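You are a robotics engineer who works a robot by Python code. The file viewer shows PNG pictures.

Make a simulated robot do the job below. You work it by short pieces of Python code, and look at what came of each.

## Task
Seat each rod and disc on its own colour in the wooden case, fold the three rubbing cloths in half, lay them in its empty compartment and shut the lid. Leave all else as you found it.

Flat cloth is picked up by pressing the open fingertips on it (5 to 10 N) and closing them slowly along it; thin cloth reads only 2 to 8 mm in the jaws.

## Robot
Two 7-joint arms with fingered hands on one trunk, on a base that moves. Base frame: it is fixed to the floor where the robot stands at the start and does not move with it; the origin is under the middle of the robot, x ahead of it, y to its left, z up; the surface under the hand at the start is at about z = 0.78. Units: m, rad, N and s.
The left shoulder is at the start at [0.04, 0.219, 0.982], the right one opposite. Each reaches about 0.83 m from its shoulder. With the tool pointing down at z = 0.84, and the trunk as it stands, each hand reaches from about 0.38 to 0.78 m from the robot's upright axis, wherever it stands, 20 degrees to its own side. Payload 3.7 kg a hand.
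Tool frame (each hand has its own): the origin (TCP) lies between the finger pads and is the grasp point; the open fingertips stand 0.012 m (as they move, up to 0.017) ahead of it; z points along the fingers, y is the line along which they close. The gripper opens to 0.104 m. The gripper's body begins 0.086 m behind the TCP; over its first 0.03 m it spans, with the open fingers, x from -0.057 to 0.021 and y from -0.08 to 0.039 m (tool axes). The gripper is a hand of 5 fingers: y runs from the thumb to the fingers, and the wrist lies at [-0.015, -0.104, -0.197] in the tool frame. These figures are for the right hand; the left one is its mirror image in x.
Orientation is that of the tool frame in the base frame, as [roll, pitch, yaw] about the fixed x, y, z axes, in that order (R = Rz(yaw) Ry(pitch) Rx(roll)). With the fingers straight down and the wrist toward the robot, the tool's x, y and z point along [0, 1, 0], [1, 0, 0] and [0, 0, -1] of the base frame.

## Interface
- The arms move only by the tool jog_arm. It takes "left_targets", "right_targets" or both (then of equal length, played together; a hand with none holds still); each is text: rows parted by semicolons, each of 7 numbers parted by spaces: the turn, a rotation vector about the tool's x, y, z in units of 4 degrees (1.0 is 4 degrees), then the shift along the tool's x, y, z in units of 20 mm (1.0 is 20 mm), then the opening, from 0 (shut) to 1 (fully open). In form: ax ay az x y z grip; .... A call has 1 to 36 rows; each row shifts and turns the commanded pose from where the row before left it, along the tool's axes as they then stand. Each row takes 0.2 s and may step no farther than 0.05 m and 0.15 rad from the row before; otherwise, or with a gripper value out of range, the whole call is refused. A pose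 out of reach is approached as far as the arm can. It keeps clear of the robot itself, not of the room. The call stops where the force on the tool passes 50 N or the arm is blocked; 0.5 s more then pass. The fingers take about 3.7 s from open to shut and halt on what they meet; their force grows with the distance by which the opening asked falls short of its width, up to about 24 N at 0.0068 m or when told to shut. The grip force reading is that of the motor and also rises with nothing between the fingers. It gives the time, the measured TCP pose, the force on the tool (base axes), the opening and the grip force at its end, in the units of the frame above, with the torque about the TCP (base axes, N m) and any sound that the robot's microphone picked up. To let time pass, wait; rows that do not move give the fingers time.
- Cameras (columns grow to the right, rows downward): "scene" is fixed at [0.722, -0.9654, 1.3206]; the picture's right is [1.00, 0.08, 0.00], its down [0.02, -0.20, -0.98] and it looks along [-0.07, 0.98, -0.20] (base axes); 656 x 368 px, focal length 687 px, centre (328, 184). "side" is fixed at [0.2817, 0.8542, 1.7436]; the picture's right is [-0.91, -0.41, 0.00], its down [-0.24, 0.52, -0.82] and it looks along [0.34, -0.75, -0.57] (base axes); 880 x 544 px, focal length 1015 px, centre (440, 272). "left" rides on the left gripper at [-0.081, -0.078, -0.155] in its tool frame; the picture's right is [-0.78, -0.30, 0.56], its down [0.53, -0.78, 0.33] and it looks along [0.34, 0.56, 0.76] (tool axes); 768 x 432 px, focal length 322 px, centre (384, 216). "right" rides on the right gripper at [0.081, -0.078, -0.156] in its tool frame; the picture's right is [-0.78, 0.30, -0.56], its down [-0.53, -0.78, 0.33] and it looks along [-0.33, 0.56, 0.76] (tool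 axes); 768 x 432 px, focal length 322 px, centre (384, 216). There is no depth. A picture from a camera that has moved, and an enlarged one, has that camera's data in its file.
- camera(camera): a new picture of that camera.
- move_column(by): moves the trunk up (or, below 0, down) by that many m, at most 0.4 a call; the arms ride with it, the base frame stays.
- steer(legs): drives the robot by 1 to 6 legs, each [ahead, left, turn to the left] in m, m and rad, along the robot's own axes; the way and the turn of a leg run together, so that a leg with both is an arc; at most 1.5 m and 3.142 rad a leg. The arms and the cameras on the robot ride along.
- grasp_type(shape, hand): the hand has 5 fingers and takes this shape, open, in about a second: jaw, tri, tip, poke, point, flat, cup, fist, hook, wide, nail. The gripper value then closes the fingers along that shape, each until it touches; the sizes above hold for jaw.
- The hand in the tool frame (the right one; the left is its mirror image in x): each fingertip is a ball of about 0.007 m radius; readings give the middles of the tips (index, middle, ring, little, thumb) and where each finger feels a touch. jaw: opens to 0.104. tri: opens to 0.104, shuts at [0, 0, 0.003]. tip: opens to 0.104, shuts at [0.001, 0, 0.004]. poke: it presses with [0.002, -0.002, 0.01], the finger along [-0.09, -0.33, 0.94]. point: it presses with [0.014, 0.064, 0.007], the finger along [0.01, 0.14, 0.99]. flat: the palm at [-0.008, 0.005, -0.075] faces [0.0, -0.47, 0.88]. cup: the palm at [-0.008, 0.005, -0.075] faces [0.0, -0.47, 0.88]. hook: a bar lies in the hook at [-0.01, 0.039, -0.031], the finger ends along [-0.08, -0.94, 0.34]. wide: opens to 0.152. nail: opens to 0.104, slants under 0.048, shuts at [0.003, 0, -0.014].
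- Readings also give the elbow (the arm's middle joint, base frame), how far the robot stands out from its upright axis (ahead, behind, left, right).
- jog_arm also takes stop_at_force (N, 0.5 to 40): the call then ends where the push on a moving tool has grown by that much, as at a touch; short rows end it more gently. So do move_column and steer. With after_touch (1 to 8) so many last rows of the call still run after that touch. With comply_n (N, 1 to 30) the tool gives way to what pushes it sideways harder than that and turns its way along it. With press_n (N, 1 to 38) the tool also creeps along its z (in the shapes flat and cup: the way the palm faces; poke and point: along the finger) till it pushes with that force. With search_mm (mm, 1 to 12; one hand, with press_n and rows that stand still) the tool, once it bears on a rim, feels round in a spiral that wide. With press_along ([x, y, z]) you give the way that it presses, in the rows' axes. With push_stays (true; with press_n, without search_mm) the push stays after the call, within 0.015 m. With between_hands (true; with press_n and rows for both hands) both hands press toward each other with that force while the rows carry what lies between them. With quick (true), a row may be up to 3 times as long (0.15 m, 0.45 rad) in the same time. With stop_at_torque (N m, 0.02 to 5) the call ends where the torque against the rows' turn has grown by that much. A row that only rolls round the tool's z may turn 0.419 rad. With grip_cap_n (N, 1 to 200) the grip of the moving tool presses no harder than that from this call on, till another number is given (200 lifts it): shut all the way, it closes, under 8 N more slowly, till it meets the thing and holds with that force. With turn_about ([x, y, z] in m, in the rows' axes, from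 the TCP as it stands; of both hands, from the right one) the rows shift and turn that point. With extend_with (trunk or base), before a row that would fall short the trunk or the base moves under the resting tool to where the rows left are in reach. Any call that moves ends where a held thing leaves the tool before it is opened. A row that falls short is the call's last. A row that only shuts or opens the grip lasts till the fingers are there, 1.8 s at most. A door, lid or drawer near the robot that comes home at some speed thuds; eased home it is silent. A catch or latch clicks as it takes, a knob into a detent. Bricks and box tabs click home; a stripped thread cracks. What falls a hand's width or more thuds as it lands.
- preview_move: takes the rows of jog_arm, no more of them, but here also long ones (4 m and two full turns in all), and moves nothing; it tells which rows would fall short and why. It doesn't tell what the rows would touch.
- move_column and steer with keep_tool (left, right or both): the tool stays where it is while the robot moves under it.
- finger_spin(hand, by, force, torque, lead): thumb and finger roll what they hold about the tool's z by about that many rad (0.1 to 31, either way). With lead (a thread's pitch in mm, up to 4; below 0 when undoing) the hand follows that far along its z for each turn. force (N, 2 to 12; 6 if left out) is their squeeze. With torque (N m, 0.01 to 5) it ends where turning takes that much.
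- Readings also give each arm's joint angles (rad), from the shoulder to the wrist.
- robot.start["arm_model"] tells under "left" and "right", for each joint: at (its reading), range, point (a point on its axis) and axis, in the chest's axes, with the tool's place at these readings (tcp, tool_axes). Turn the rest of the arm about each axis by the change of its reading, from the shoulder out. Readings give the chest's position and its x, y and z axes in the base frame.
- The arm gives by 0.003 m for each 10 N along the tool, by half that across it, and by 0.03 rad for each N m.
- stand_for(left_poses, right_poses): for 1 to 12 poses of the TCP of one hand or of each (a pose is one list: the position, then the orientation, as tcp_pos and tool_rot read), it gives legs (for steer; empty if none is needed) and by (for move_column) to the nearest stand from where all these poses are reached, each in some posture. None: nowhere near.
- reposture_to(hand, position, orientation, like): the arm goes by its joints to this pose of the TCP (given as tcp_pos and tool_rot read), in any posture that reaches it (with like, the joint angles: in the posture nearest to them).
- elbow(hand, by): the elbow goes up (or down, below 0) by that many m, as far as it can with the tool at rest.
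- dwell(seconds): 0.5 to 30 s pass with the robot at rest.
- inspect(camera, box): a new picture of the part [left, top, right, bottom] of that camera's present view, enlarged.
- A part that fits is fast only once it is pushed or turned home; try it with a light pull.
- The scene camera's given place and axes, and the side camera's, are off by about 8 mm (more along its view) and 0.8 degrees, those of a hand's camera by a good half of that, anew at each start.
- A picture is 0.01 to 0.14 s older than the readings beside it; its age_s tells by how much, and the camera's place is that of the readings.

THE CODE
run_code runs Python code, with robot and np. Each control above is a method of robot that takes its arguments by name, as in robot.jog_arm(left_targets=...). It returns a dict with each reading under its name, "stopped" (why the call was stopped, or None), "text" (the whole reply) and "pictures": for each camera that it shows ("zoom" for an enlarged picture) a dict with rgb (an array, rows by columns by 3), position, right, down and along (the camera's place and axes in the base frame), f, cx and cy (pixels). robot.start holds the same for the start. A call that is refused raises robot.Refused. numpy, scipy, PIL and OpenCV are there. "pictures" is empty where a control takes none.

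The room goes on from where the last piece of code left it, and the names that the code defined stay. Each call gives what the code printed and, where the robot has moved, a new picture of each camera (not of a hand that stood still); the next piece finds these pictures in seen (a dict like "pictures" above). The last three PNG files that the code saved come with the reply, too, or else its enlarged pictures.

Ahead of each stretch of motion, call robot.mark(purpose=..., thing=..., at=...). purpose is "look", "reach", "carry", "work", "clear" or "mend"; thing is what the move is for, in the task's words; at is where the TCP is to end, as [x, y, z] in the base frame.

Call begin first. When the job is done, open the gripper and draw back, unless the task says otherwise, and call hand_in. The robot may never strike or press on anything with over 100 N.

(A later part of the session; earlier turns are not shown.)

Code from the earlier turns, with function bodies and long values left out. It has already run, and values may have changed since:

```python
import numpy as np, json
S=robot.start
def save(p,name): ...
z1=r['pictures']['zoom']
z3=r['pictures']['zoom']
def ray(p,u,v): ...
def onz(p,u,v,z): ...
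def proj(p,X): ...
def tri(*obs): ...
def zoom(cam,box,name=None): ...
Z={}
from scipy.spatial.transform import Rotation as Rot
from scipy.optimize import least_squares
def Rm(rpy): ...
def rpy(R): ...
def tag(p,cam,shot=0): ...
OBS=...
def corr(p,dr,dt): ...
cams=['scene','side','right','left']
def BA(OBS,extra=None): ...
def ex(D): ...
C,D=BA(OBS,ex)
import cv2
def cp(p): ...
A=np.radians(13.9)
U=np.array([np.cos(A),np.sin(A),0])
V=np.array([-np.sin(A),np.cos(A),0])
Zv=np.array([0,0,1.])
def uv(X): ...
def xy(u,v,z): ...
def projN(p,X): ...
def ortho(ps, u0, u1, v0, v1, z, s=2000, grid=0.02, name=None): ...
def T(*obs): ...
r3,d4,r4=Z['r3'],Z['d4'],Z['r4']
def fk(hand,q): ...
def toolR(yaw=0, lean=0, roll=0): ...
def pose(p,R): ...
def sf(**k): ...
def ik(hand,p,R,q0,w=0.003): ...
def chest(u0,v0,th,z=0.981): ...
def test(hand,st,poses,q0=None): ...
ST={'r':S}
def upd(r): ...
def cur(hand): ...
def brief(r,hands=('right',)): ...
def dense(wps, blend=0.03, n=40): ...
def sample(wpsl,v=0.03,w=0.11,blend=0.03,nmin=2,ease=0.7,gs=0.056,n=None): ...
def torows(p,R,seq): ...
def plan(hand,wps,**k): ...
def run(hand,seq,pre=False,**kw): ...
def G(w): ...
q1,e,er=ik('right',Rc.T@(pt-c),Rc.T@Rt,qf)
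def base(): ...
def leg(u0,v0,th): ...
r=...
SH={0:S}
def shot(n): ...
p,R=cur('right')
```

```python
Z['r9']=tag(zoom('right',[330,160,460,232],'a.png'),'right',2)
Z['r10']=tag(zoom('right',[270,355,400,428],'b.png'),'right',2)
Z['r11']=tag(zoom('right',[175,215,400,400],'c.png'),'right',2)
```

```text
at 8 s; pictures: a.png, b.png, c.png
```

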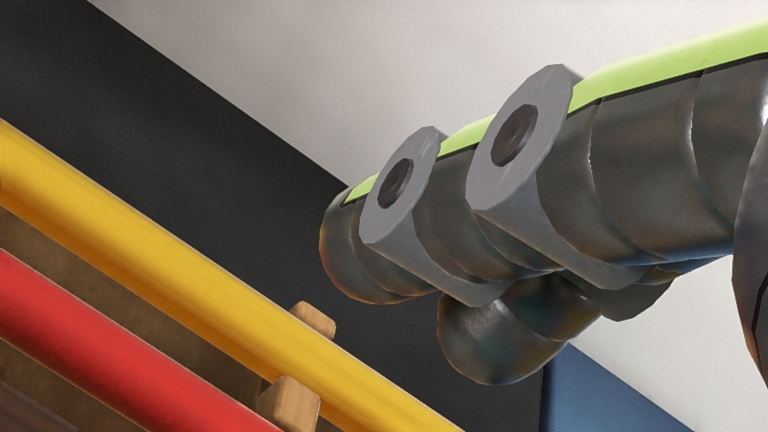

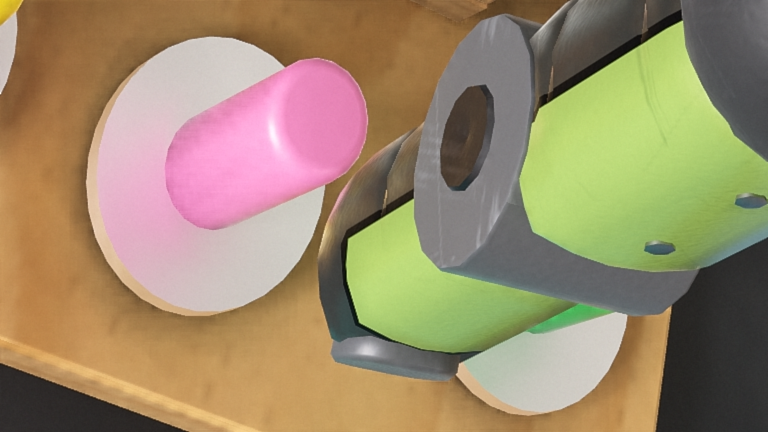

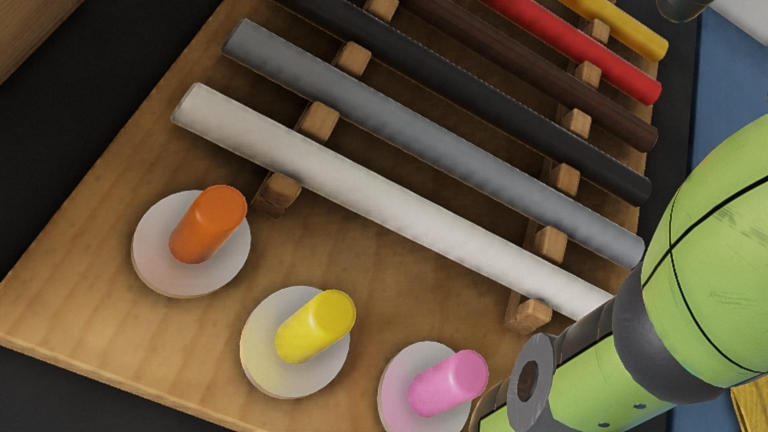

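```python
SH[1]=dict(SH[0]);SH[1].update({'right_tcp_pos':[0.6204,-0.0471,1.1757],'right_tool_rot':[-3.14,0.005,2.059],'left_tcp_pos':[0.3241,0.2867,1.1635],'left_tool_rot':[-3.136,-0.007,2.061]})
def told(shot,h): r=SH[shot];return np.array(r[h+'_tcp_pos'],float),Rm(r[h+'_tool_rot'])
r5,r6,r7,r8,r11,d5,d7=[Z[k] for k in('r5','r6','r7','r8','r11','d5','d7')]
OBS['stYBL']+=[(d5,232,190),(r8,259,39)][:1];OBS['stYBR']+=[(d5,243,157),(r8,260,39)];OBS['stYBL']+=[(r8,207,4)]
OBS['stRBL']+=[(d5,171,362),(r5,431,90)];OBS['stRBR']+=[(d5,183,324),(r5,449,106)]
OBS['stWBL']+=[(d5,149,424),(r5,405,65)];OBS['stWBR']+=[(d5,161,385),(r5,422,81)]
OBS['divB']+=[(r5,368,3),(r6,213,253)];OBS['divF']+=[(r5,158,186)]
OBS['beigeFL']+=[(r5,113,250)];OBS['purpleFR']+=[(r5,57,217)]
OBS['blueTL']+=[(r6,345,115)];OBS['blueBL']+=[(r6,240,235)];OBS['frTR']+=[(r6,272,115)];OBS['frBR']+=[(r6,213,195)]
OBS['lidP']+=[(r5,615,169)];OBS['lidO']+=[(r5,650,153)]
OBS['caseBRi']+=[(r8,464,90)]
OBS['hO']+=[(r11,224,205)];OBS['hY']+=[(r11,334,310)];OBS['hP']+=[(Z['r10'],321,115)]
OBS['hG']=[(z3,696,120),(z1,469,367)]
OBS['dP']=[(z1,391,361),(z3,685,268),(Z['r10'],212,173)]
OBS['dO']=[(r3,253,382),(r11,191,243)]
OBS['dY']=[(z1,335,347),(r11,295,340)]
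OBS['dG']=[(d4,797,245)]
del OBS['dG']
OBS['pF1']=[(r3,455,339),(d4,576,230),(r11,551,240)]
OBS['pF2']=[(r3,459,291),(d4,468,218),(r11,567,175)]
OBS['pF3']=[(r3,464,242),(d4,360,206),(r11,579,122)]
OBS['pN1']=[(r3,302,293),(r11,322,118)]
OBS['pN2']=[(r3,311,241),(r11,355,56)]
OBS['rackFLc']=[(z1,222,361),(r7,108,319)]
OBS['rackFRc']=[(z3,779,161),(d7,620,432)]
del OBS['rackFRc']
OBS['knob']=[(Z['s1'],311,69),(Z['d1'],259,357),(r6,378,53)]
# tool-frame points: (picture, shot, hand, tool point, u, v, sigma)
ft=np.array(SH[2]['right_fingertips'])
TOBS=[(Z['r9'],2,'right',ft[0],382,240,4),(Z['r9'],2,'right',ft[1],497,324,4),(Z['r10'],2,'right',ft[4],410,255,8),
      (d7,2,'right',ft[0],296,248,2),(d7,2,'right',ft[4],636,344,2)]
def rv(w): return Rot.from_rotvec(w).as_matrix()
def truepose(P,shot,h):
    p,R=told(shot,h);e=P.get((shot,h),np.zeros(6));return p+e[3:],rv(e[:3])@R
def camof(P,pic):
    c=pic['cam']
    if c in('scene','side'): return corr(pic,P[c][:3],P[c][3:])
    p,R=told(pic['shot'],c);pt,Rt=truepose(P,pic['shot'],c);m=P[c]
    q=dict(pic);M=Rt@rv(m[:3])@R.T
    for k in('right','down','along'): q[k]=M@pic[k]
    q['position']=pt+Rt@(R.T@(pic['position']-p)+m[3:]);return q
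def BA2(OBS,TOBS,extra=None,P0_=None,D0=None):
    names=list(OBS);keys=list(cams)
    for o in OBS.values():
        for p,_,_ in o:
            if p['cam'] in('left','right') and (p['shot'],p['cam']) not in keys: keys.append((p['shot'],p['cam']))
    for t in TOBS:
        if (t[1],t[2]) not in keys: keys.append((t[1],t[2]))
    nk=6*len(keys)
    x0=np.r_[np.concatenate([(P0_ or {}).get(k,np.zeros(6)) for k in keys]),np.concatenate([(D0 or {}).get(n,tri(*OBS[n])[0]) for n in names])]
    def res(x):
        P=dict(zip(keys,x[:nk].reshape(-1,6)));D=dict(zip(names,x[nk:].reshape(-1,3)));cache={};r=[]
        def cc(p):
            if id(p) not in cache: cache[id(p)]=camof(P,p)
            return cache[id(p)]
        for n in names:
            for p,u,v in OBS[n]:
                a,b,_=projN(cc(p),D[n]);r+=[(a-u)/1.2,(b-v)/1.2]
        for p,s,h,X,u,v,sg in TOBS:
            pt,Rt=truepose(P,s,h);a,b,_=projN(cc(p),pt+Rt@X);r+=[(a-u)/sg,(b-v)/sg]
        for k in keys:
            sr,st=(.6,.006) if k in('scene','side') else (.35,.004) if k in('left','right') else (.3,.0025)
            r+=list(P[k][:3]/np.radians(sr))+list(P[k][3:]/st)
        if extra: r+=extra(D)
        return np.array(r)
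    s=least_squares(res,x0,loss='soft_l1',x_scale=.01,max_nfev=30)
    return dict(zip(keys,s.x[:nk].reshape(-1,6))),dict(zip(names,s.x[nk:].reshape(-1,3)))
def ex2(D):
    r=ex(D)
    for ks in(('dP','dO','dY'),('pF1','pF2','pF3','pN1','pN2'),('stYBL','stYBR','stRBL','stRBR','stWBL','stWBR')):
        g=np.array([D[k][2] for k in ks]);r+=list((g-g.mean())/.0005)
    return r
P,D=BA2(OBS,TOBS,ex2,None,D)
def report():
    for k in P: print(k,np.degrees(P[k][:3]).round(2),(P[k][3:]*1000).round(1))
    for n in D:
        e=np.array([proj(camof(P,p),D[n])-[u,v] for p,u,v in OBS[n]]);print(n,uv(D[n]).round(4),'max %.1f'%np.abs(e).max())
    for p,s,h,X,u,v,sg in TOBS:
        pt,Rt=truepose(P,s,h);print((proj(camof(P,p),pt+Rt@X)-[u,v]).round(1),end=' ')
report()
def cp(p): return camof(P,p)
```

```text
scene [-0.96  0.34 -0.43] [2.7 2.9 0.7]
side [0.03 0.1  0.15] [-0.6 -1.6  2.8]
right [-0.14  0.63  0.1 ] [-2.5  5.6  1.7]
left [-0.33 -0.13  0.01] [ 1.7 -2.6 -4. ]
(0, 'right') [ 0.01 -0.    0.  ] [-0.7  0.5 -0.4]
(1, 'right') [ 0.21  0.18 -0.01] [ 1.  -0.4  0. ]
(0, 'left') [-0.15 -0.24 -0.04] [-0.9  0.6  1.2]
(2, 'right') [ 0.05 -0.12 -0.08] [ 0.3 -0.9 -1.5]
lidY [ 0.794  -0.3273  1.0342] max 0.4
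lidG [ 0.7866 -0.3273  0.9935] max 0.4
lidO [ 0.7793 -0.3275  0.9527] max 0.5
lidP [ 0.7719 -0.3275  0.9118] max 0.6
blueTR [ 0.7974 -0.3487  1.055 ] max 0.8
blueTL [ 0.7974 -0.0962  1.0548] max 0.5
blueBL [ 0.768  -0.0958  0.8913] max 1.1
blueBR [ 0.7685 -0.3499  0.8912] max 1.9
frBR [ 0.7702 -0.0575  0.902 ] max 1.2
frTR [ 0.7888 -0.0579  1.008 ] max 1.6
frTL [0.7893 0.1522 1.008 ] max 0.3
frBL [0.7705 0.153  0.9019] max 0.7
beigeFL [ 0.523  -0.0953  0.7781] max 0.5
beigeFR [ 0.5104 -0.345   0.7776] max 0.2
purpleFR [ 0.5181 -0.0549  0.7776] max 0.6
purpleFL [0.5152 0.1943 0.7775] max 0.5
hG [ 0.5967 -0.5826  0.8164] max 1.2
hP [ 0.5937 -0.5327  0.8166] max 1.6
hY [ 0.5941 -0.4866  0.8166] max 2.7
hO [ 0.6081 -0.4461  0.8164] max 0.7
divB [ 0.7512 -0.0894  0.8659] max 3.0
divF [ 0.5588 -0.0905  0.8659] max 0.6
caseFLo [0.5526 0.2058 0.8654] max 1.2
caseBRi [ 0.7519 -0.3675  0.8664] max 1.8
stYBL [ 0.7483 -0.2725  0.8306] max 0.8
stYBR [ 0.7488 -0.2923  0.8301] max 0.8
stRBL [ 0.7485 -0.1768  0.8303] max 1.0
stRBR [ 0.749  -0.1966  0.8303] max 0.8
stWBL [ 0.7486 -0.1451  0.8301] max 0.6
stWBR [ 0.749  -0.1648  0.8301] max 1.2
dP [ 0.5933 -0.5331  0.7879] max 1.0
dO [ 0.6071 -0.4455  0.788 ] max 1.6
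dY [ 0.5933 -0.4863  0.788 ] max 1.3
pF1 [ 0.655  -0.5569  0.8041] max 1.4
pF2 [ 0.6849 -0.5572  0.8041] max 0.9
pF3 [ 0.7149 -0.5578  0.8037] max 1.5
pN1 [ 0.6556 -0.4595  0.8038] max 1.8
pN2 [ 0.6851 -0.4593  0.8039] max 0.5
rackFLc [ 0.5693 -0.4103  0.7817] max 0.2
knob [ 0.8133 -0.0853  1.0981] max 0.7
[0.2 0.6] [-0.8 -0.8] [ 2.3 -2.3] [-1.4 -0.9] [3.  0.8]
at 8 s; pictures: none, as the robot has not moved
```

```python
def cylsil(p,a,b,r):
    o=p['position'];d=(b-a)/np.linalg.norm(b-a);w=(o-a)-((o-a)@d)*d;Dd=np.linalg.norm(w);w/=Dd;n=np.cross(d,w);c=r/Dd;s=np.sqrt(1-c*c)
    return [(a+r*(c*w+k*s*n),b+r*(c*w+k*s*n)) for k in(1,-1)]
def draw(pic,lines=(),pts=(),cyls=(),circs=(),sph=(),name=None,col=(0,255,255),cam=None):
    p=cam or cp(pic);im=np.ascontiguousarray(pic['rgb'].copy())
    def L(a,b):
        A_,B_=proj(p,a)-.5,proj(p,b)-.5
        if max(np.abs(A_).max(),np.abs(B_).max())<1e5: cv2.line(im,tuple(int(x*16) for x in A_),tuple(int(x*16) for x in B_),col,1,cv2.LINE_AA,4)
    def circ(c,n,r):
        e1=np.cross(n,[.3,.5,.8]);e1/=np.linalg.norm(e1);e2=np.cross(n,e1);Q=[c+r*(np.cos(t)*e1+np.sin(t)*e2) for t in np.linspace(0,2*np.pi,33)]
        for i in range(32): L(Q[i],Q[i+1])
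    for a,b in lines: L(a,b)
    for a,b,r in cyls:
        for s_ in cylsil(p,a,b,r): L(*s_)
        d=(b-a)/np.linalg.norm(b-a);circ(a,d,r);circ(b,d,r)
    for c,n,r in circs: circ(c,n,r)
    for c,r in sph:
        n=c-p['position'];circ(c,n/np.linalg.norm(n),r)
    for X in pts:
        q=proj(p,X)-.5;cv2.circle(im,tuple(int(x*16) for x in q),32,col,1,cv2.LINE_AA,4)
    if name: save(im,name)
    return im
RU=dict(white=.640,grey=.670,black=.700,brown=.730,red=.760,yellow=.790)
cy=[(xy(u,-.419,.803),xy(u,-.599,.803),.007) for u in RU.values()]
draw(r11,cyls=cy,name='a.png');draw(d4,cyls=cy,name='b.png');draw(r3,cyls=cy,name='c.png')
```

```text
at 8 s; pictures: a.png, b.png, c.png
```

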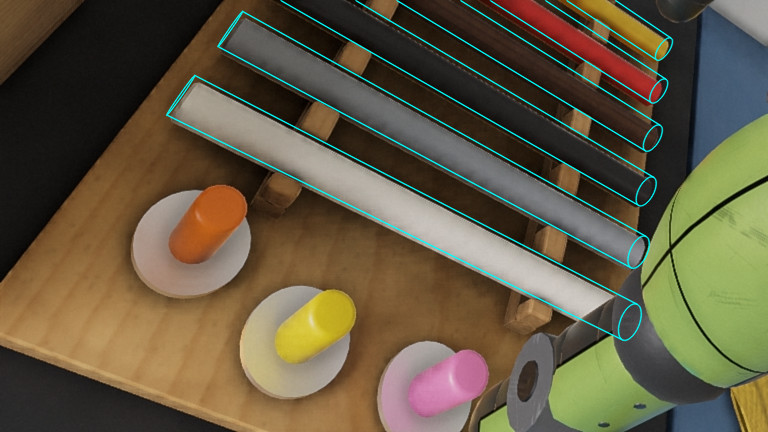

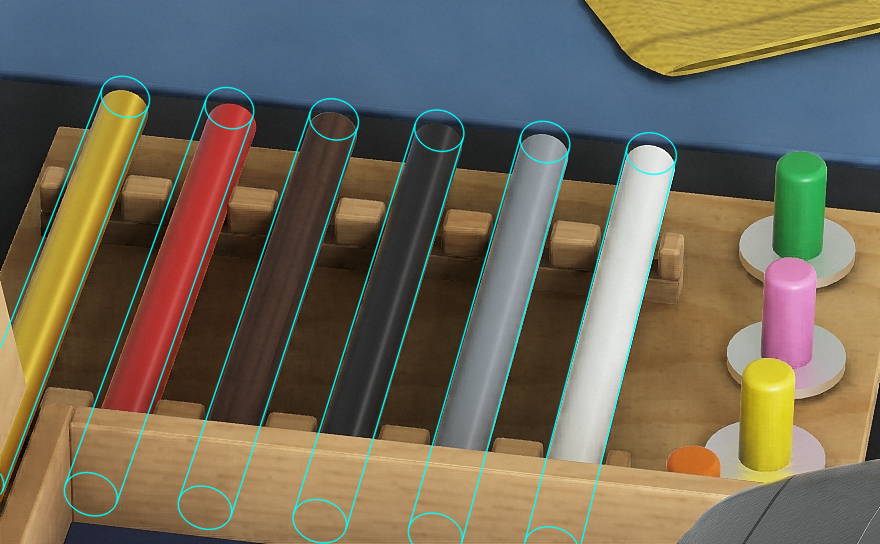

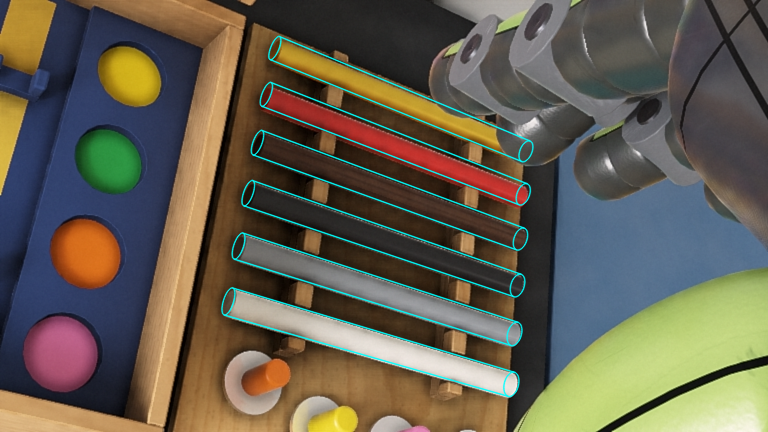

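```python
RU=dict(white=.6402,grey=.6698,black=.7002,brown=.7299,red=.7588,yellow=.7897);RV=-.5085;RZ=.7998
Rp=toolR(0,15)
robot.mark(purpose='reach',thing='white rod',at=xy(RU['white'],RV,RZ).tolist())
tg=xy(RU['white'],RV,RZ+.022)-Rp[:,2]*.003
seq=plan('right',[(tg+[0,0,.02],Rp,G(.035)),(tg,Rp,G(.021))])
r=run('right',seq);shot(3);print(r['right_fingertips'],len(seq))
def tips(pic,h='right',shot_=None):
    s=shot_ if shot_ is not None else max(SH);p,R=truepose(P,s,h);return [(p+R@np.array(t),.007) for t in np.array(SH[s][h+'_fingertips'])[[0,1,4]]]
a=tag(zoom('side',[425,215,575,315]),'side');b=tag(zoom('right',[280,220,480,380]),'right',3)
cy=[(xy(u,-.419,RZ),xy(u,-.598,RZ),.007) for u in RU.values()]
draw(a,cyls=cy,sph=tips(a),name='a.png');draw(b,cyls=cy,sph=tips(b),name='b.png');Z['d8']=a;Z['r12']=b
```

```text
stopped: None | t 11.7
right uvz [ 0.6397 -0.5087  0.8257] y [0.966 0.002 0.257] z [ 0.257  0.004 -0.966] F [ 0.2 -0.1  0.1] T [0.01 0.03 0.01] open 0.0213 gf 0.1
   right joints allow a turn about the tool's z of: [2.793, -2.269]
[[0.0088, 0.0183, 0.0042], [-0.0083, 0.0178, 0.0041], [-0.0248, -0.0066, -0.0556], [-0.0357, -0.0079, -0.062], [-0.0004, -0.018, 0.0035]] 13
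at 12 s; pictures: scene, right, side, a.png, b.png
```

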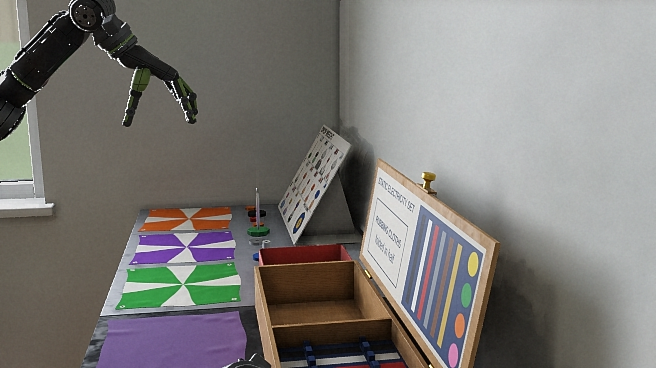

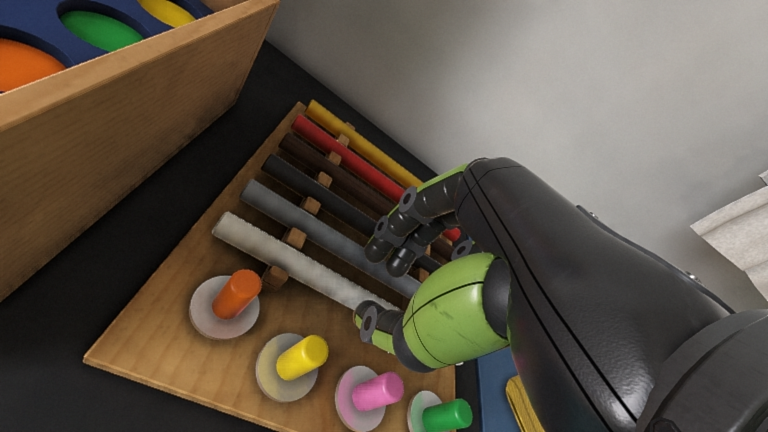

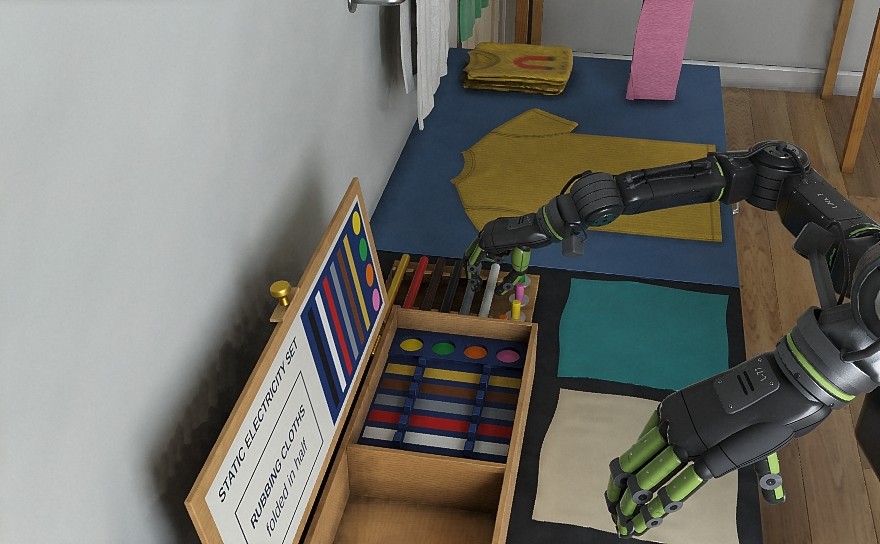

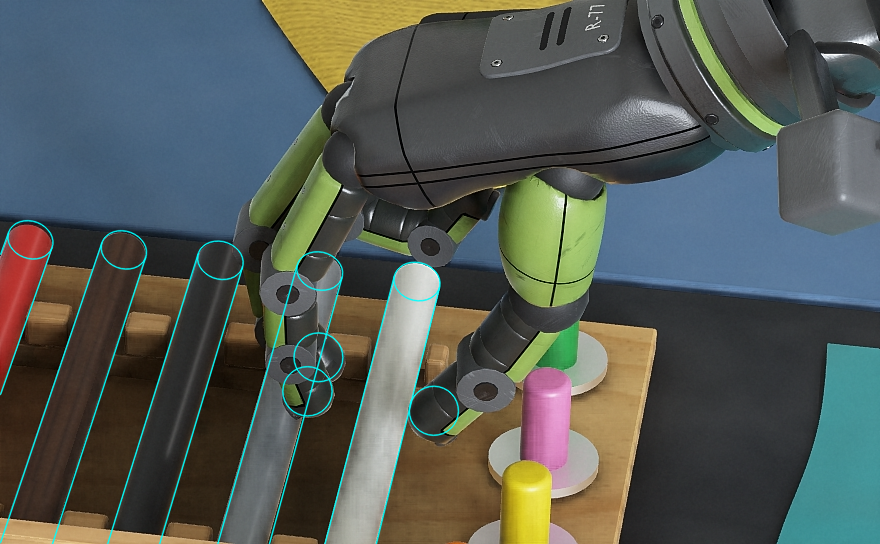

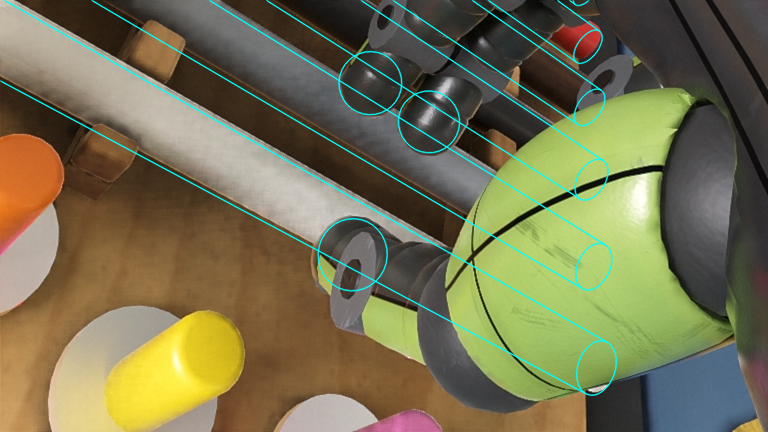

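```python
def grasp_pt(c,du=0.0,dz=0.0015): return xy(RU[c]+du,RV,RZ+dz)-Rp[:,2]*.0037
tg=grasp_pt('white',du=.0003)
r=run('right',plan('right',[(tg,Rp,G(.018))],v=.008),stop_at_force=5)
if not r['stopped']:
    r=run('right',[(tg,Rp,0.0)]*2,grip_cap_n=12);print(r['right_fingertips'])
    shot(4)
    a=tag(zoom('side',[425,215,575,315]),'side');b=tag(zoom('right',[280,220,480,380]),'right',4)
    draw(a,cyls=cy,sph=tips(a),name='a.png');draw(b,cyls=cy,sph=tips(b),name='b.png')
```

```text
stopped: None | t 13.1
right uvz [ 0.6398 -0.5093  0.805 ] y [ 0.965 -0.005  0.262] z [ 0.262 -0.007 -0.965] F [0.1 0.3 0.2] T [-0.04  0.03 -0.03] open 0.0198 gf 0.0
   right joints allow a turn about the tool's z of: [2.793, -2.443]
stopped: None | t 14.0
right uvz [ 0.6395 -0.5085  0.8046] y [0.965 0.003 0.261] z [ 0.261 -0.002 -0.965] F [0.2 0.1 1. ] T [-0.02  0.09 -0.01] open 0.0128 gf 11.6
   right_touch: [[0.0087, 0.0074, 0.0032], [-0.0087, 0.0073, 0.0044], -, -, [0.0002, -0.0072, 0.0034]]
   right joints allow a turn about the tool's z of: [2.793, -2.443]
[[0.0093, 0.0117, 0.0036], [-0.0078, 0.0116, 0.0032], [-0.0236, -0.0071, -0.0573], [-0.0364, -0.008, -0.0642], [0.0003, -0.0128, 0.0021]]
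at 14 s; pictures: scene, right, side, a.png, b.png
```

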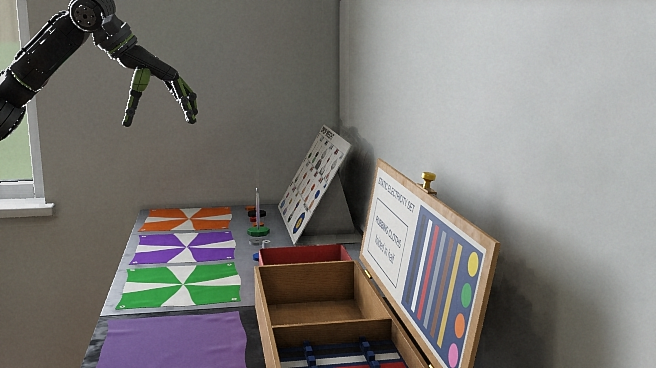

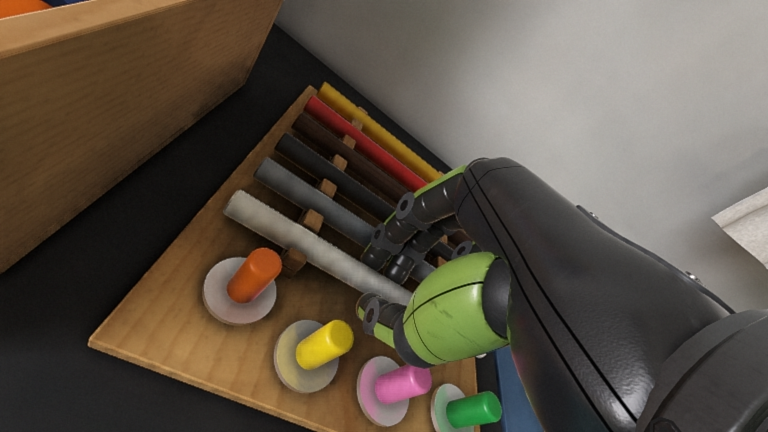

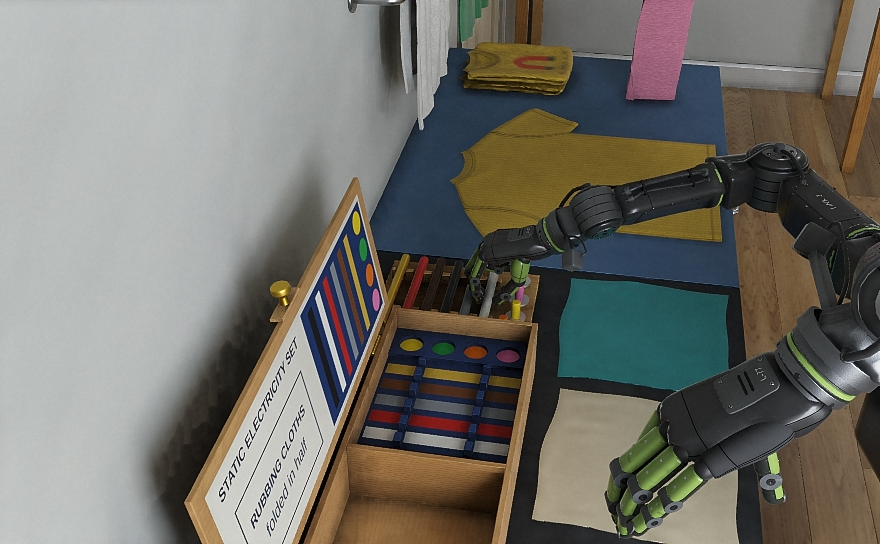

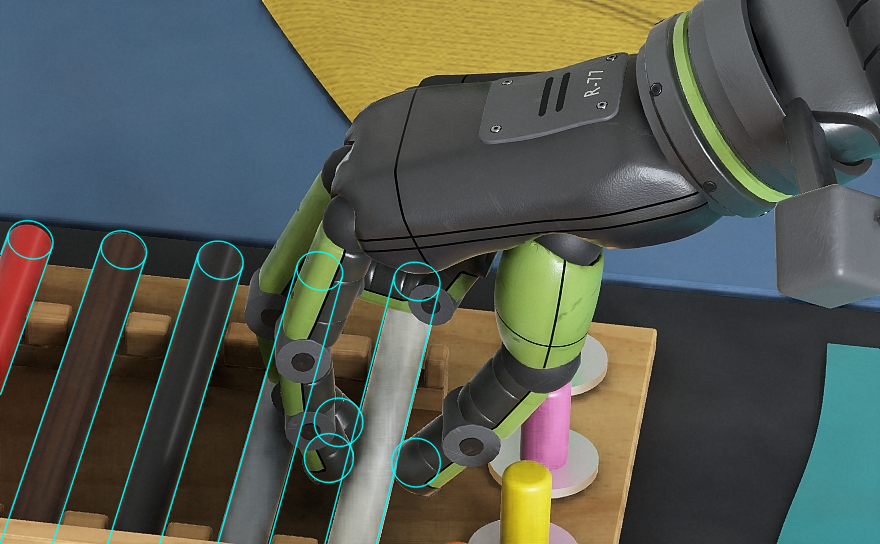

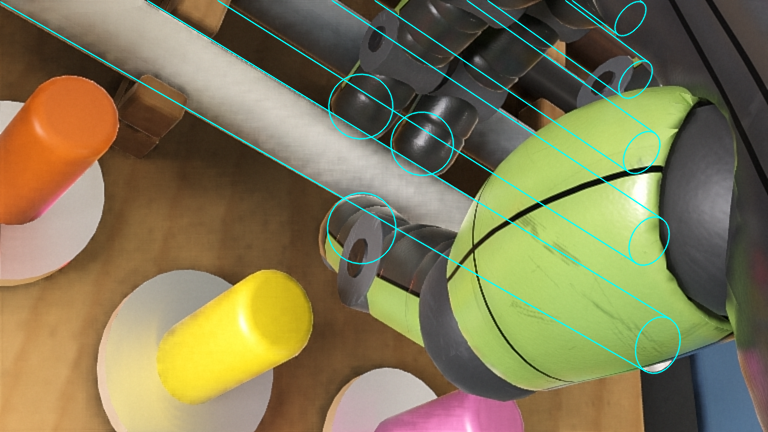

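```python
SV=dict(black=-.1232,white=-.155,red=-.1868,grey=-.2187,brown=-.2505,yellow=-.2824);SU=.6552;SZ=.844
def carry_wps(c,lean=10,hz=.878,du=0,dv=0):
    p,R=cur('right');u,v,z=uv(p);Rs=toolR(90,lean)
    hov=xy(SU+du,SV[c]+dv,hz)-Rs[:,2]*.004
    um=min(u,.67)
    return [(xy(u,v,z+.03),R,0),(xy((u+um)/2,v+.005,.885),toolR(10,15),0),(xy((um+SU)/2,(v+SV[c])/2-.02,.915),toolR(55,12),0),(hov+[0,0,.025]-V*.01,Rs,0),(hov,Rs,0)]
robot.mark(purpose='carry',thing='white rod',at=xy(SU,SV['white'],SZ+.004).tolist())
seq=plan('right',carry_wps('white'),v=.028)
run('right',seq,pre=True)
```

```text
20 rows; every row is in reach
right fingertips at the last pose, as now bent (base frame): [[0.661, 0.016, 0.881], [0.678, 0.02, 0.882], [0.701, -0.004, 0.938], [0.713, -0.004, 0.945], [0.676, -0.006, 0.879]]
at 14 s; pictures: scene, side
```

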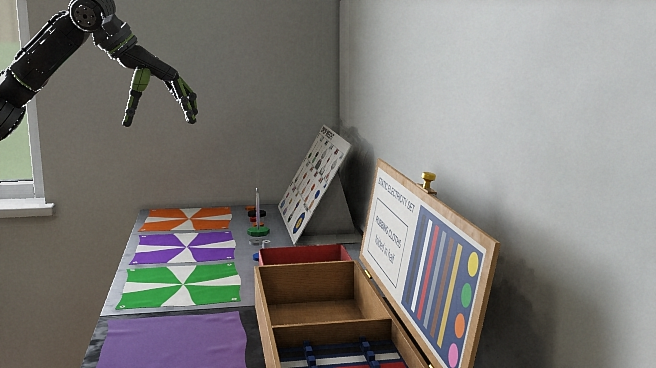

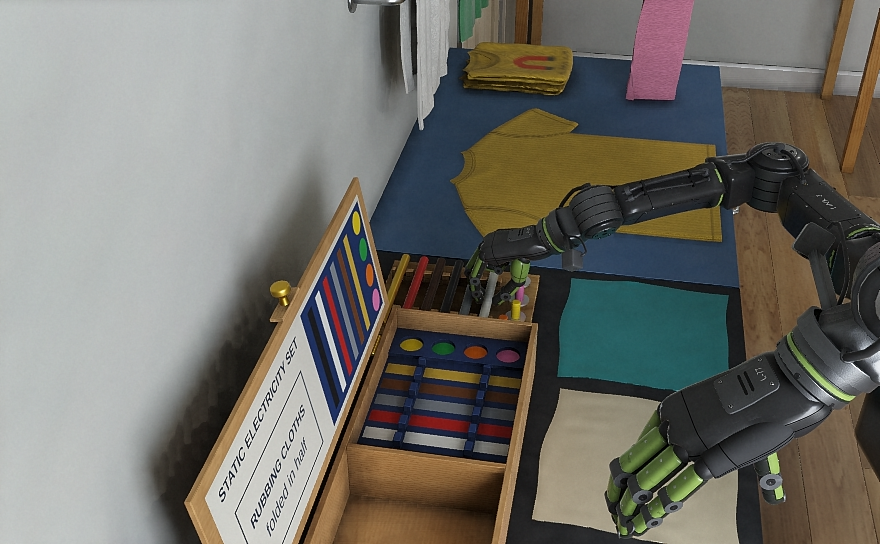

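```python
r=run('right',seq);shot(5);print(r['right_joint angles'],r['chest position'])
def heldrod(s,h='right',c=(0,0,.004)):
    p,R=truepose(P,s,h);m=p+R@np.array(c);return (m+R[:,0]*.0895,m-R[:,0]*.0895,.007)
def caselines():
    L=[]
    for c,v in SV.items():
        for e in(-.01,.01): L.append((xy(.5615,v+e,.8302),xy(.7488,v+e,.8302)))
    Q=[xy(.5588,-.0974,.866),xy(.7515,-.0974,.866),xy(.7515,-.3675,.866),xy(.5588,-.3675,.866)]
    return L+[(Q[i],Q[(i+1)%4]) for i in range(4)]
def lookplace(s):
    a=tag(zoom('side',[345,350,530,470]),'side');b=tag(zoom('right',[130,130,560,380]),'right',s);c=tag(zoom('scene',[260,290,430,368]),'scene')
    for x,n in((a,'a.png'),(b,'b.png'),(c,'c.png')): draw(x,lines=caselines(),cyls=[heldrod(s)],name=n)
    return a,b,c
LP=lookplace(5)
```

```text
stopped: None | t 19.0
right uvz [ 0.6554 -0.155   0.8833] y [-0.     0.985  0.174] z [ 0.002  0.174 -0.985] F [-0.2  0.3 -0.5] T [-0.02 -0.03 -0.01] open 0.0114 gf 12.1
   right_touch: [[0.0079, 0.0067, 0.0047], [-0.008, 0.006, 0.0045], -, -, [0.0001, -0.0071, 0.0044]]
   right joints allow a turn about the tool's z of: [2.967, -0.175]
[1.632, 0.45, -1.354, 0.726, 2.135, -1.351, -1.065] [0.044, -0.1626, 0.9819]
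at 19 s; pictures: scene, right, side, a.png, b.png, c.png
```

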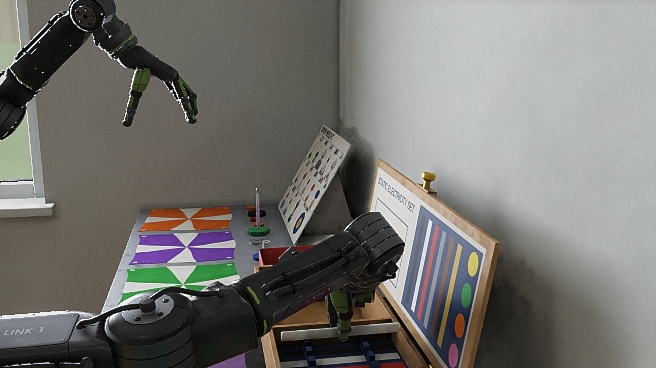

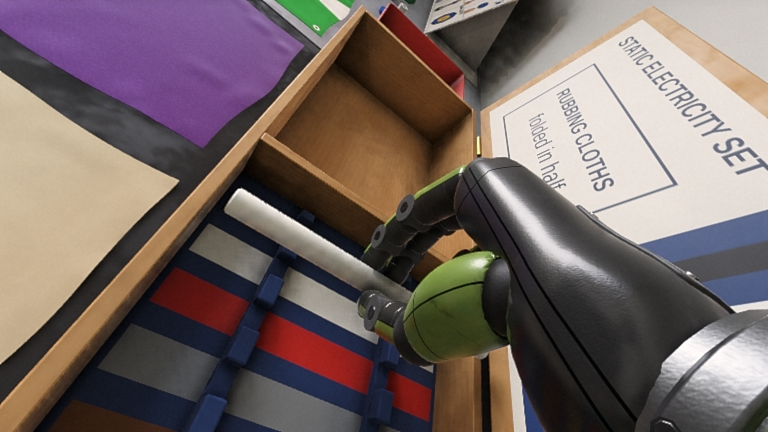

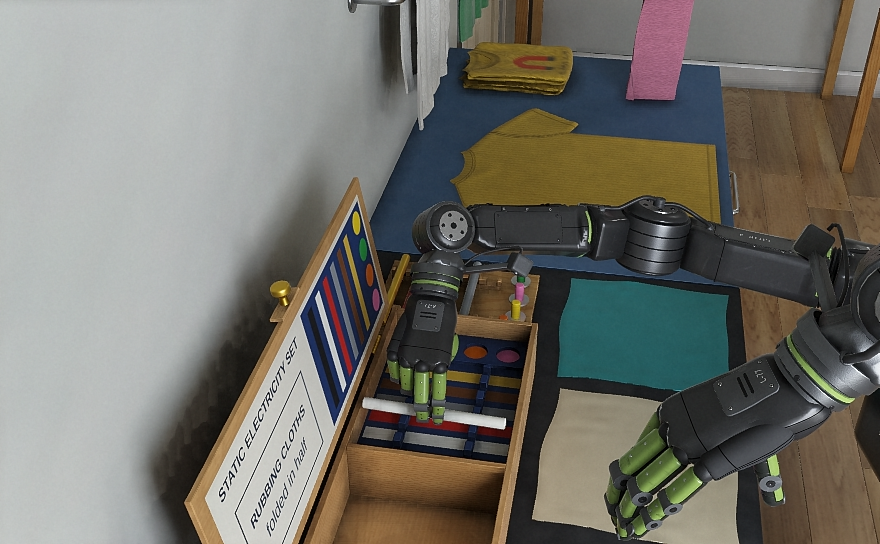

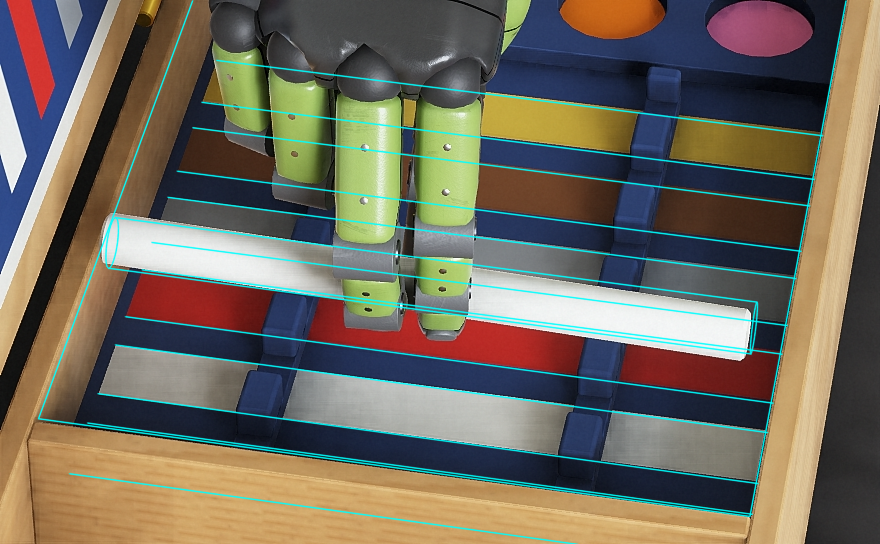

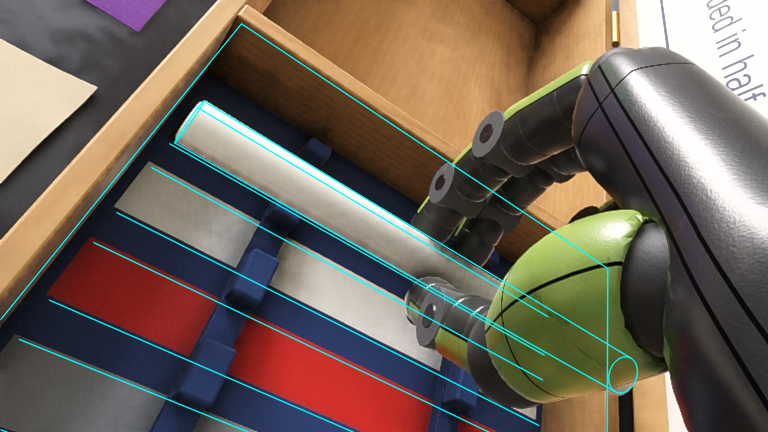

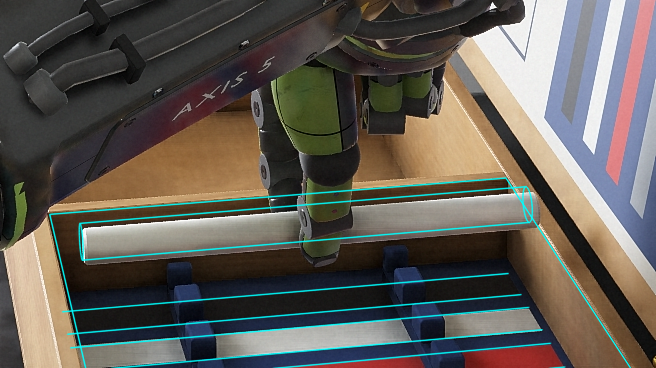

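```python
a,b,c=LP
print(T((a,108,241),(c,533,210)),T((a,747,334.5),(c,85,245.5),(b,188,121)))
print([uv(x).round(4) for x in heldrod(5)[:2]])
for z in(.876,.878,.88): print(z,uv(onz(cp(b),188,121,z)).round(4))
print(T((a,750,518),(b,238,16),(c,50,214)))
```

```text
(array([ 0.7466, -0.1564,  0.878 ]), [0.0001, 0.0001]) (array([ 0.5668, -0.1533,  0.8774]), [0.0008, 0.0007, 0.0015])
[array([ 0.5659, -0.1543,  0.8792]), array([ 0.7449, -0.1543,  0.8795])]
0.876 [ 0.5652 -0.1521  0.876 ]
0.878 [ 0.5653 -0.1535  0.878 ]
0.88 [ 0.5655 -0.1548  0.88  ]
(array([ 0.558 , -0.0964,  0.8664]), [0.0007, 0.0018, 0.0012])
at 19 s; pictures: none, as the robot has not moved
```

```python
p,R=cur('right');R2=rv(Zv*np.radians(1.0))@R
p1=p-U*.0018+[0,0,-.012];p2=p1+[0,0,-.018]
seq=plan('right',[(p1,R2,0),(p2,R2,0)],v=.006)+[(p2+[0,0,-.0012*i],R2,0) for i in range(1,6)]
r=run('right',seq,stop_at_force=2.5);shot(6);LP=lookplace(6)
```

```text
stopped: stopped in row 11 (right hand): the force on the tool changed by as much as was asked; the commanded pose now lies on the row's line, as far along as the tool got | t 22.0
right uvz [ 0.6526 -0.1552  0.8489] y [-0.018  0.985  0.174] z [-0.003  0.174 -0.985] F [0.7 1.2 1.1] T [-0.04  0.01  0.  ] open 0.0114 gf 12.1
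   right_touch: [[0.0077, 0.0077, 0.0036], [-0.0073, 0.0062, 0.0038], -, -, [-0.0001, -0.0074, 0.003]]
   right joints allow a turn about the tool's z of: [2.967, -0.175]
   stopped in row 11 (right hand): the force on the tool changed by as much as was asked; the commanded pose now lies on the row's line, as far along as the tool got
at 22 s; pictures: scene, right, side, a.png, b.png, c.png
```

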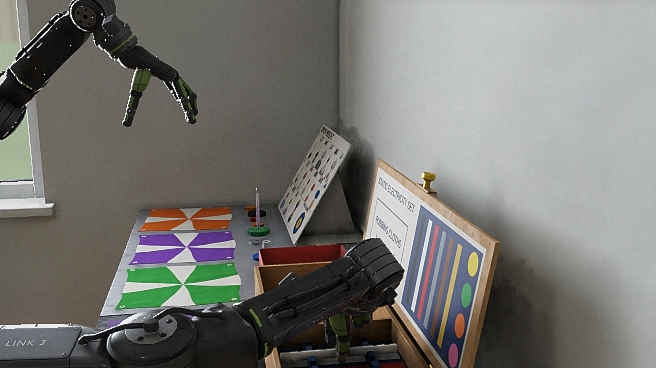

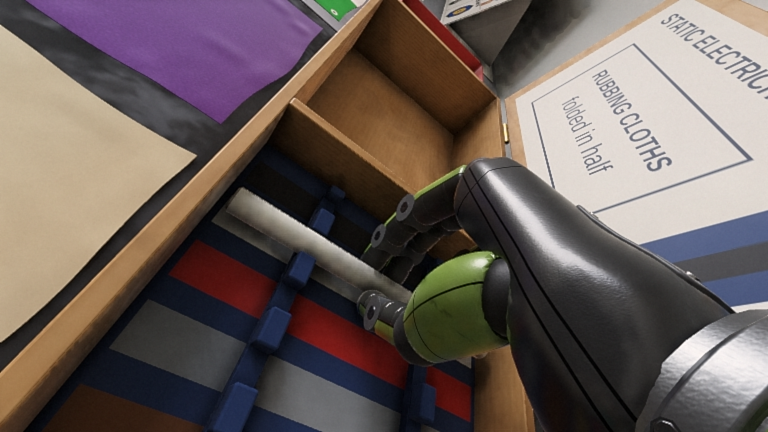

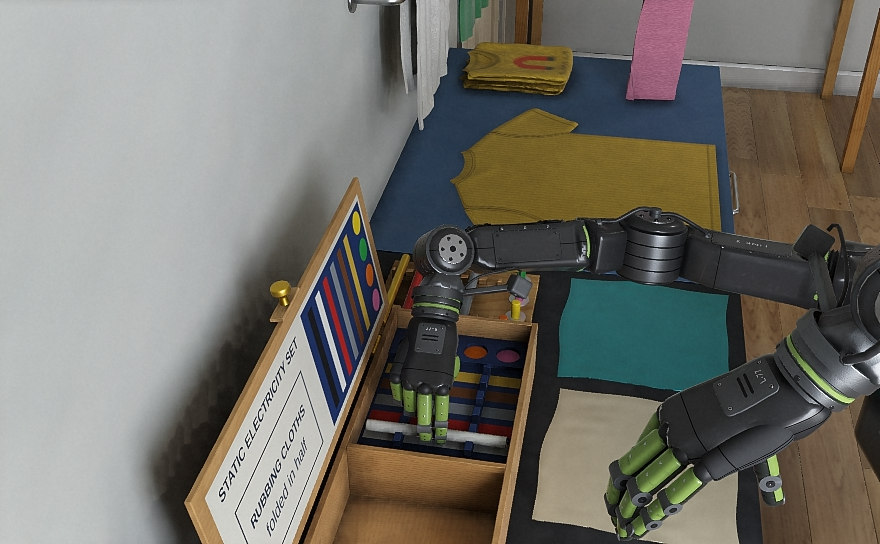

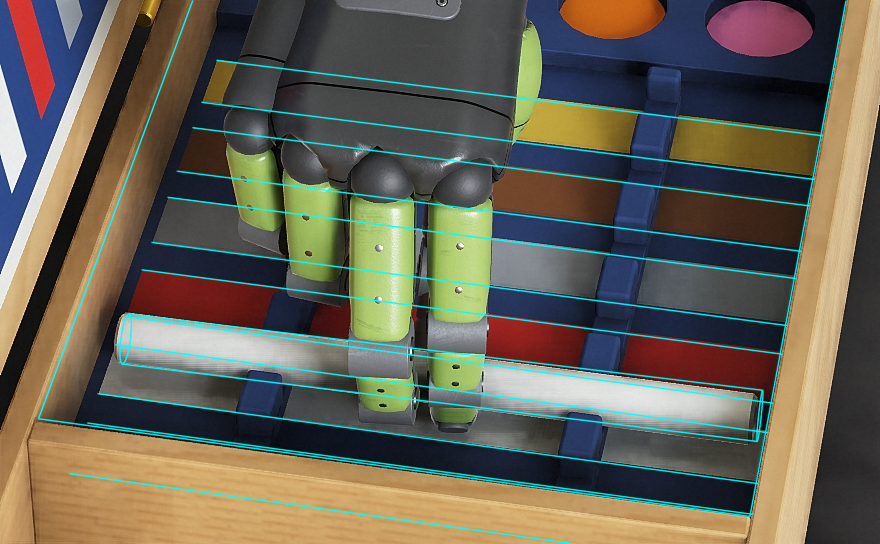

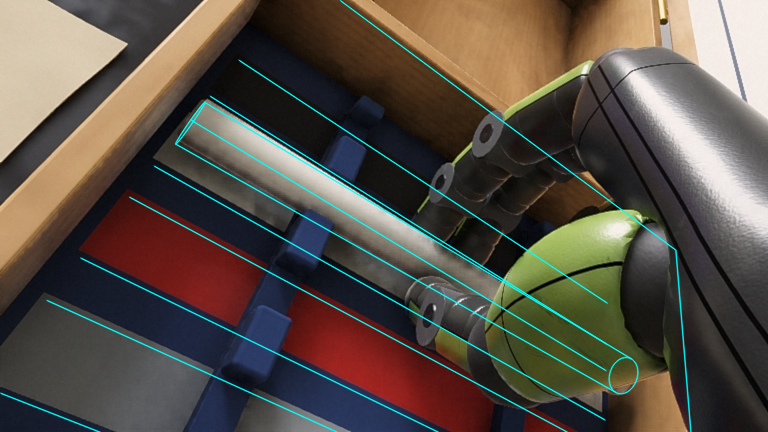

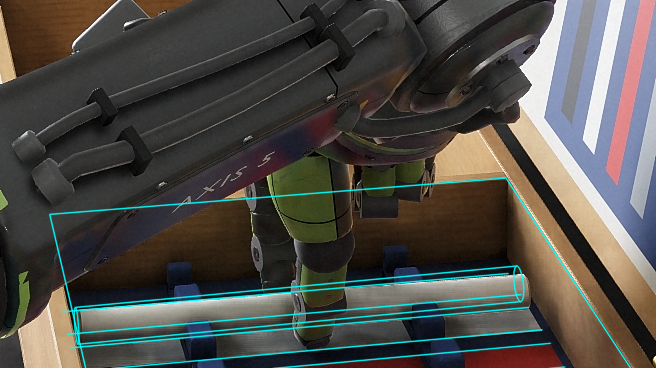

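```python
Rp=toolR(0,18)
def release(w=.0185):
    p,R=cur('right');return [(p,R,G(w))]
def to_rack(c,w=.0185,du=0.0003):
    p,R=cur('right');u,v,z=uv(p);g=G(w)
    tg=grasp_pt(c,du);hov=tg+[0,0,.02];uh=uv(hov)[0]
    um=min(uh,.70)
    return [(xy(u,v,z+.03),R,g),(xy(u,v-.03,.905),toolR(80,12),g),(xy(um,-.44 if uh>.7 else -.42,.905),toolR(25,16),g),(hov+[0,0,.035],Rp,g),(hov,Rp,g)]
def lookpick(s,left):
    a=tag(zoom('side',[385,215,535,320]),'side');b=tag(zoom('right',[240,180,480,340]),'right',s)
    cy=[(xy(RU[c],-.419,RZ),xy(RU[c],-.598,RZ),.007) for c in left]
    draw(a,cyls=cy,sph=tips(a),name='a.png');draw(b,cyls=cy,sph=tips(b),name='b.png');return a,b
def let_go(thing,w=.0185):
    p,R=cur('right');robot.mark(purpose='clear',thing=thing,at=(p+[0,0,.03]).tolist())
    return run('right',release(w))
let_go('white rod')
robot.mark(purpose='reach',thing='grey rod',at=grasp_pt('grey').tolist())
r=run('right',plan('right',to_rack('grey'),v=.035,w=.12));shot(7)
LK=lookpick(7,['grey','black','brown','red','yellow'])
c=tag(zoom('side',[345,350,530,470],'c.png'),'side')
```

```text
stopped: None | t 23.1
right uvz [ 0.6533 -0.1556  0.8485] y [-0.018  0.985  0.174] z [-0.003  0.174 -0.985] F [-0.2  0.1  0.4] T [-0.05 -0.03 -0.02] open 0.0184 gf 0.0
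   right joints allow a turn about the tool's z of: [2.967, -0.175]
stopped: None | t 27.8
right uvz [ 0.6694 -0.5076  0.8245] y [0.951 0.003 0.309] z [ 0.309  0.004 -0.951] F [ 0.1 -0.1  0.3] T [0.   0.05 0.01] open 0.0191 gf 0.0
   right joints allow a turn about the tool's z of: [2.793, -1.92]
at 28 s; pictures: scene, right, side, a.png, b.png, c.png
```

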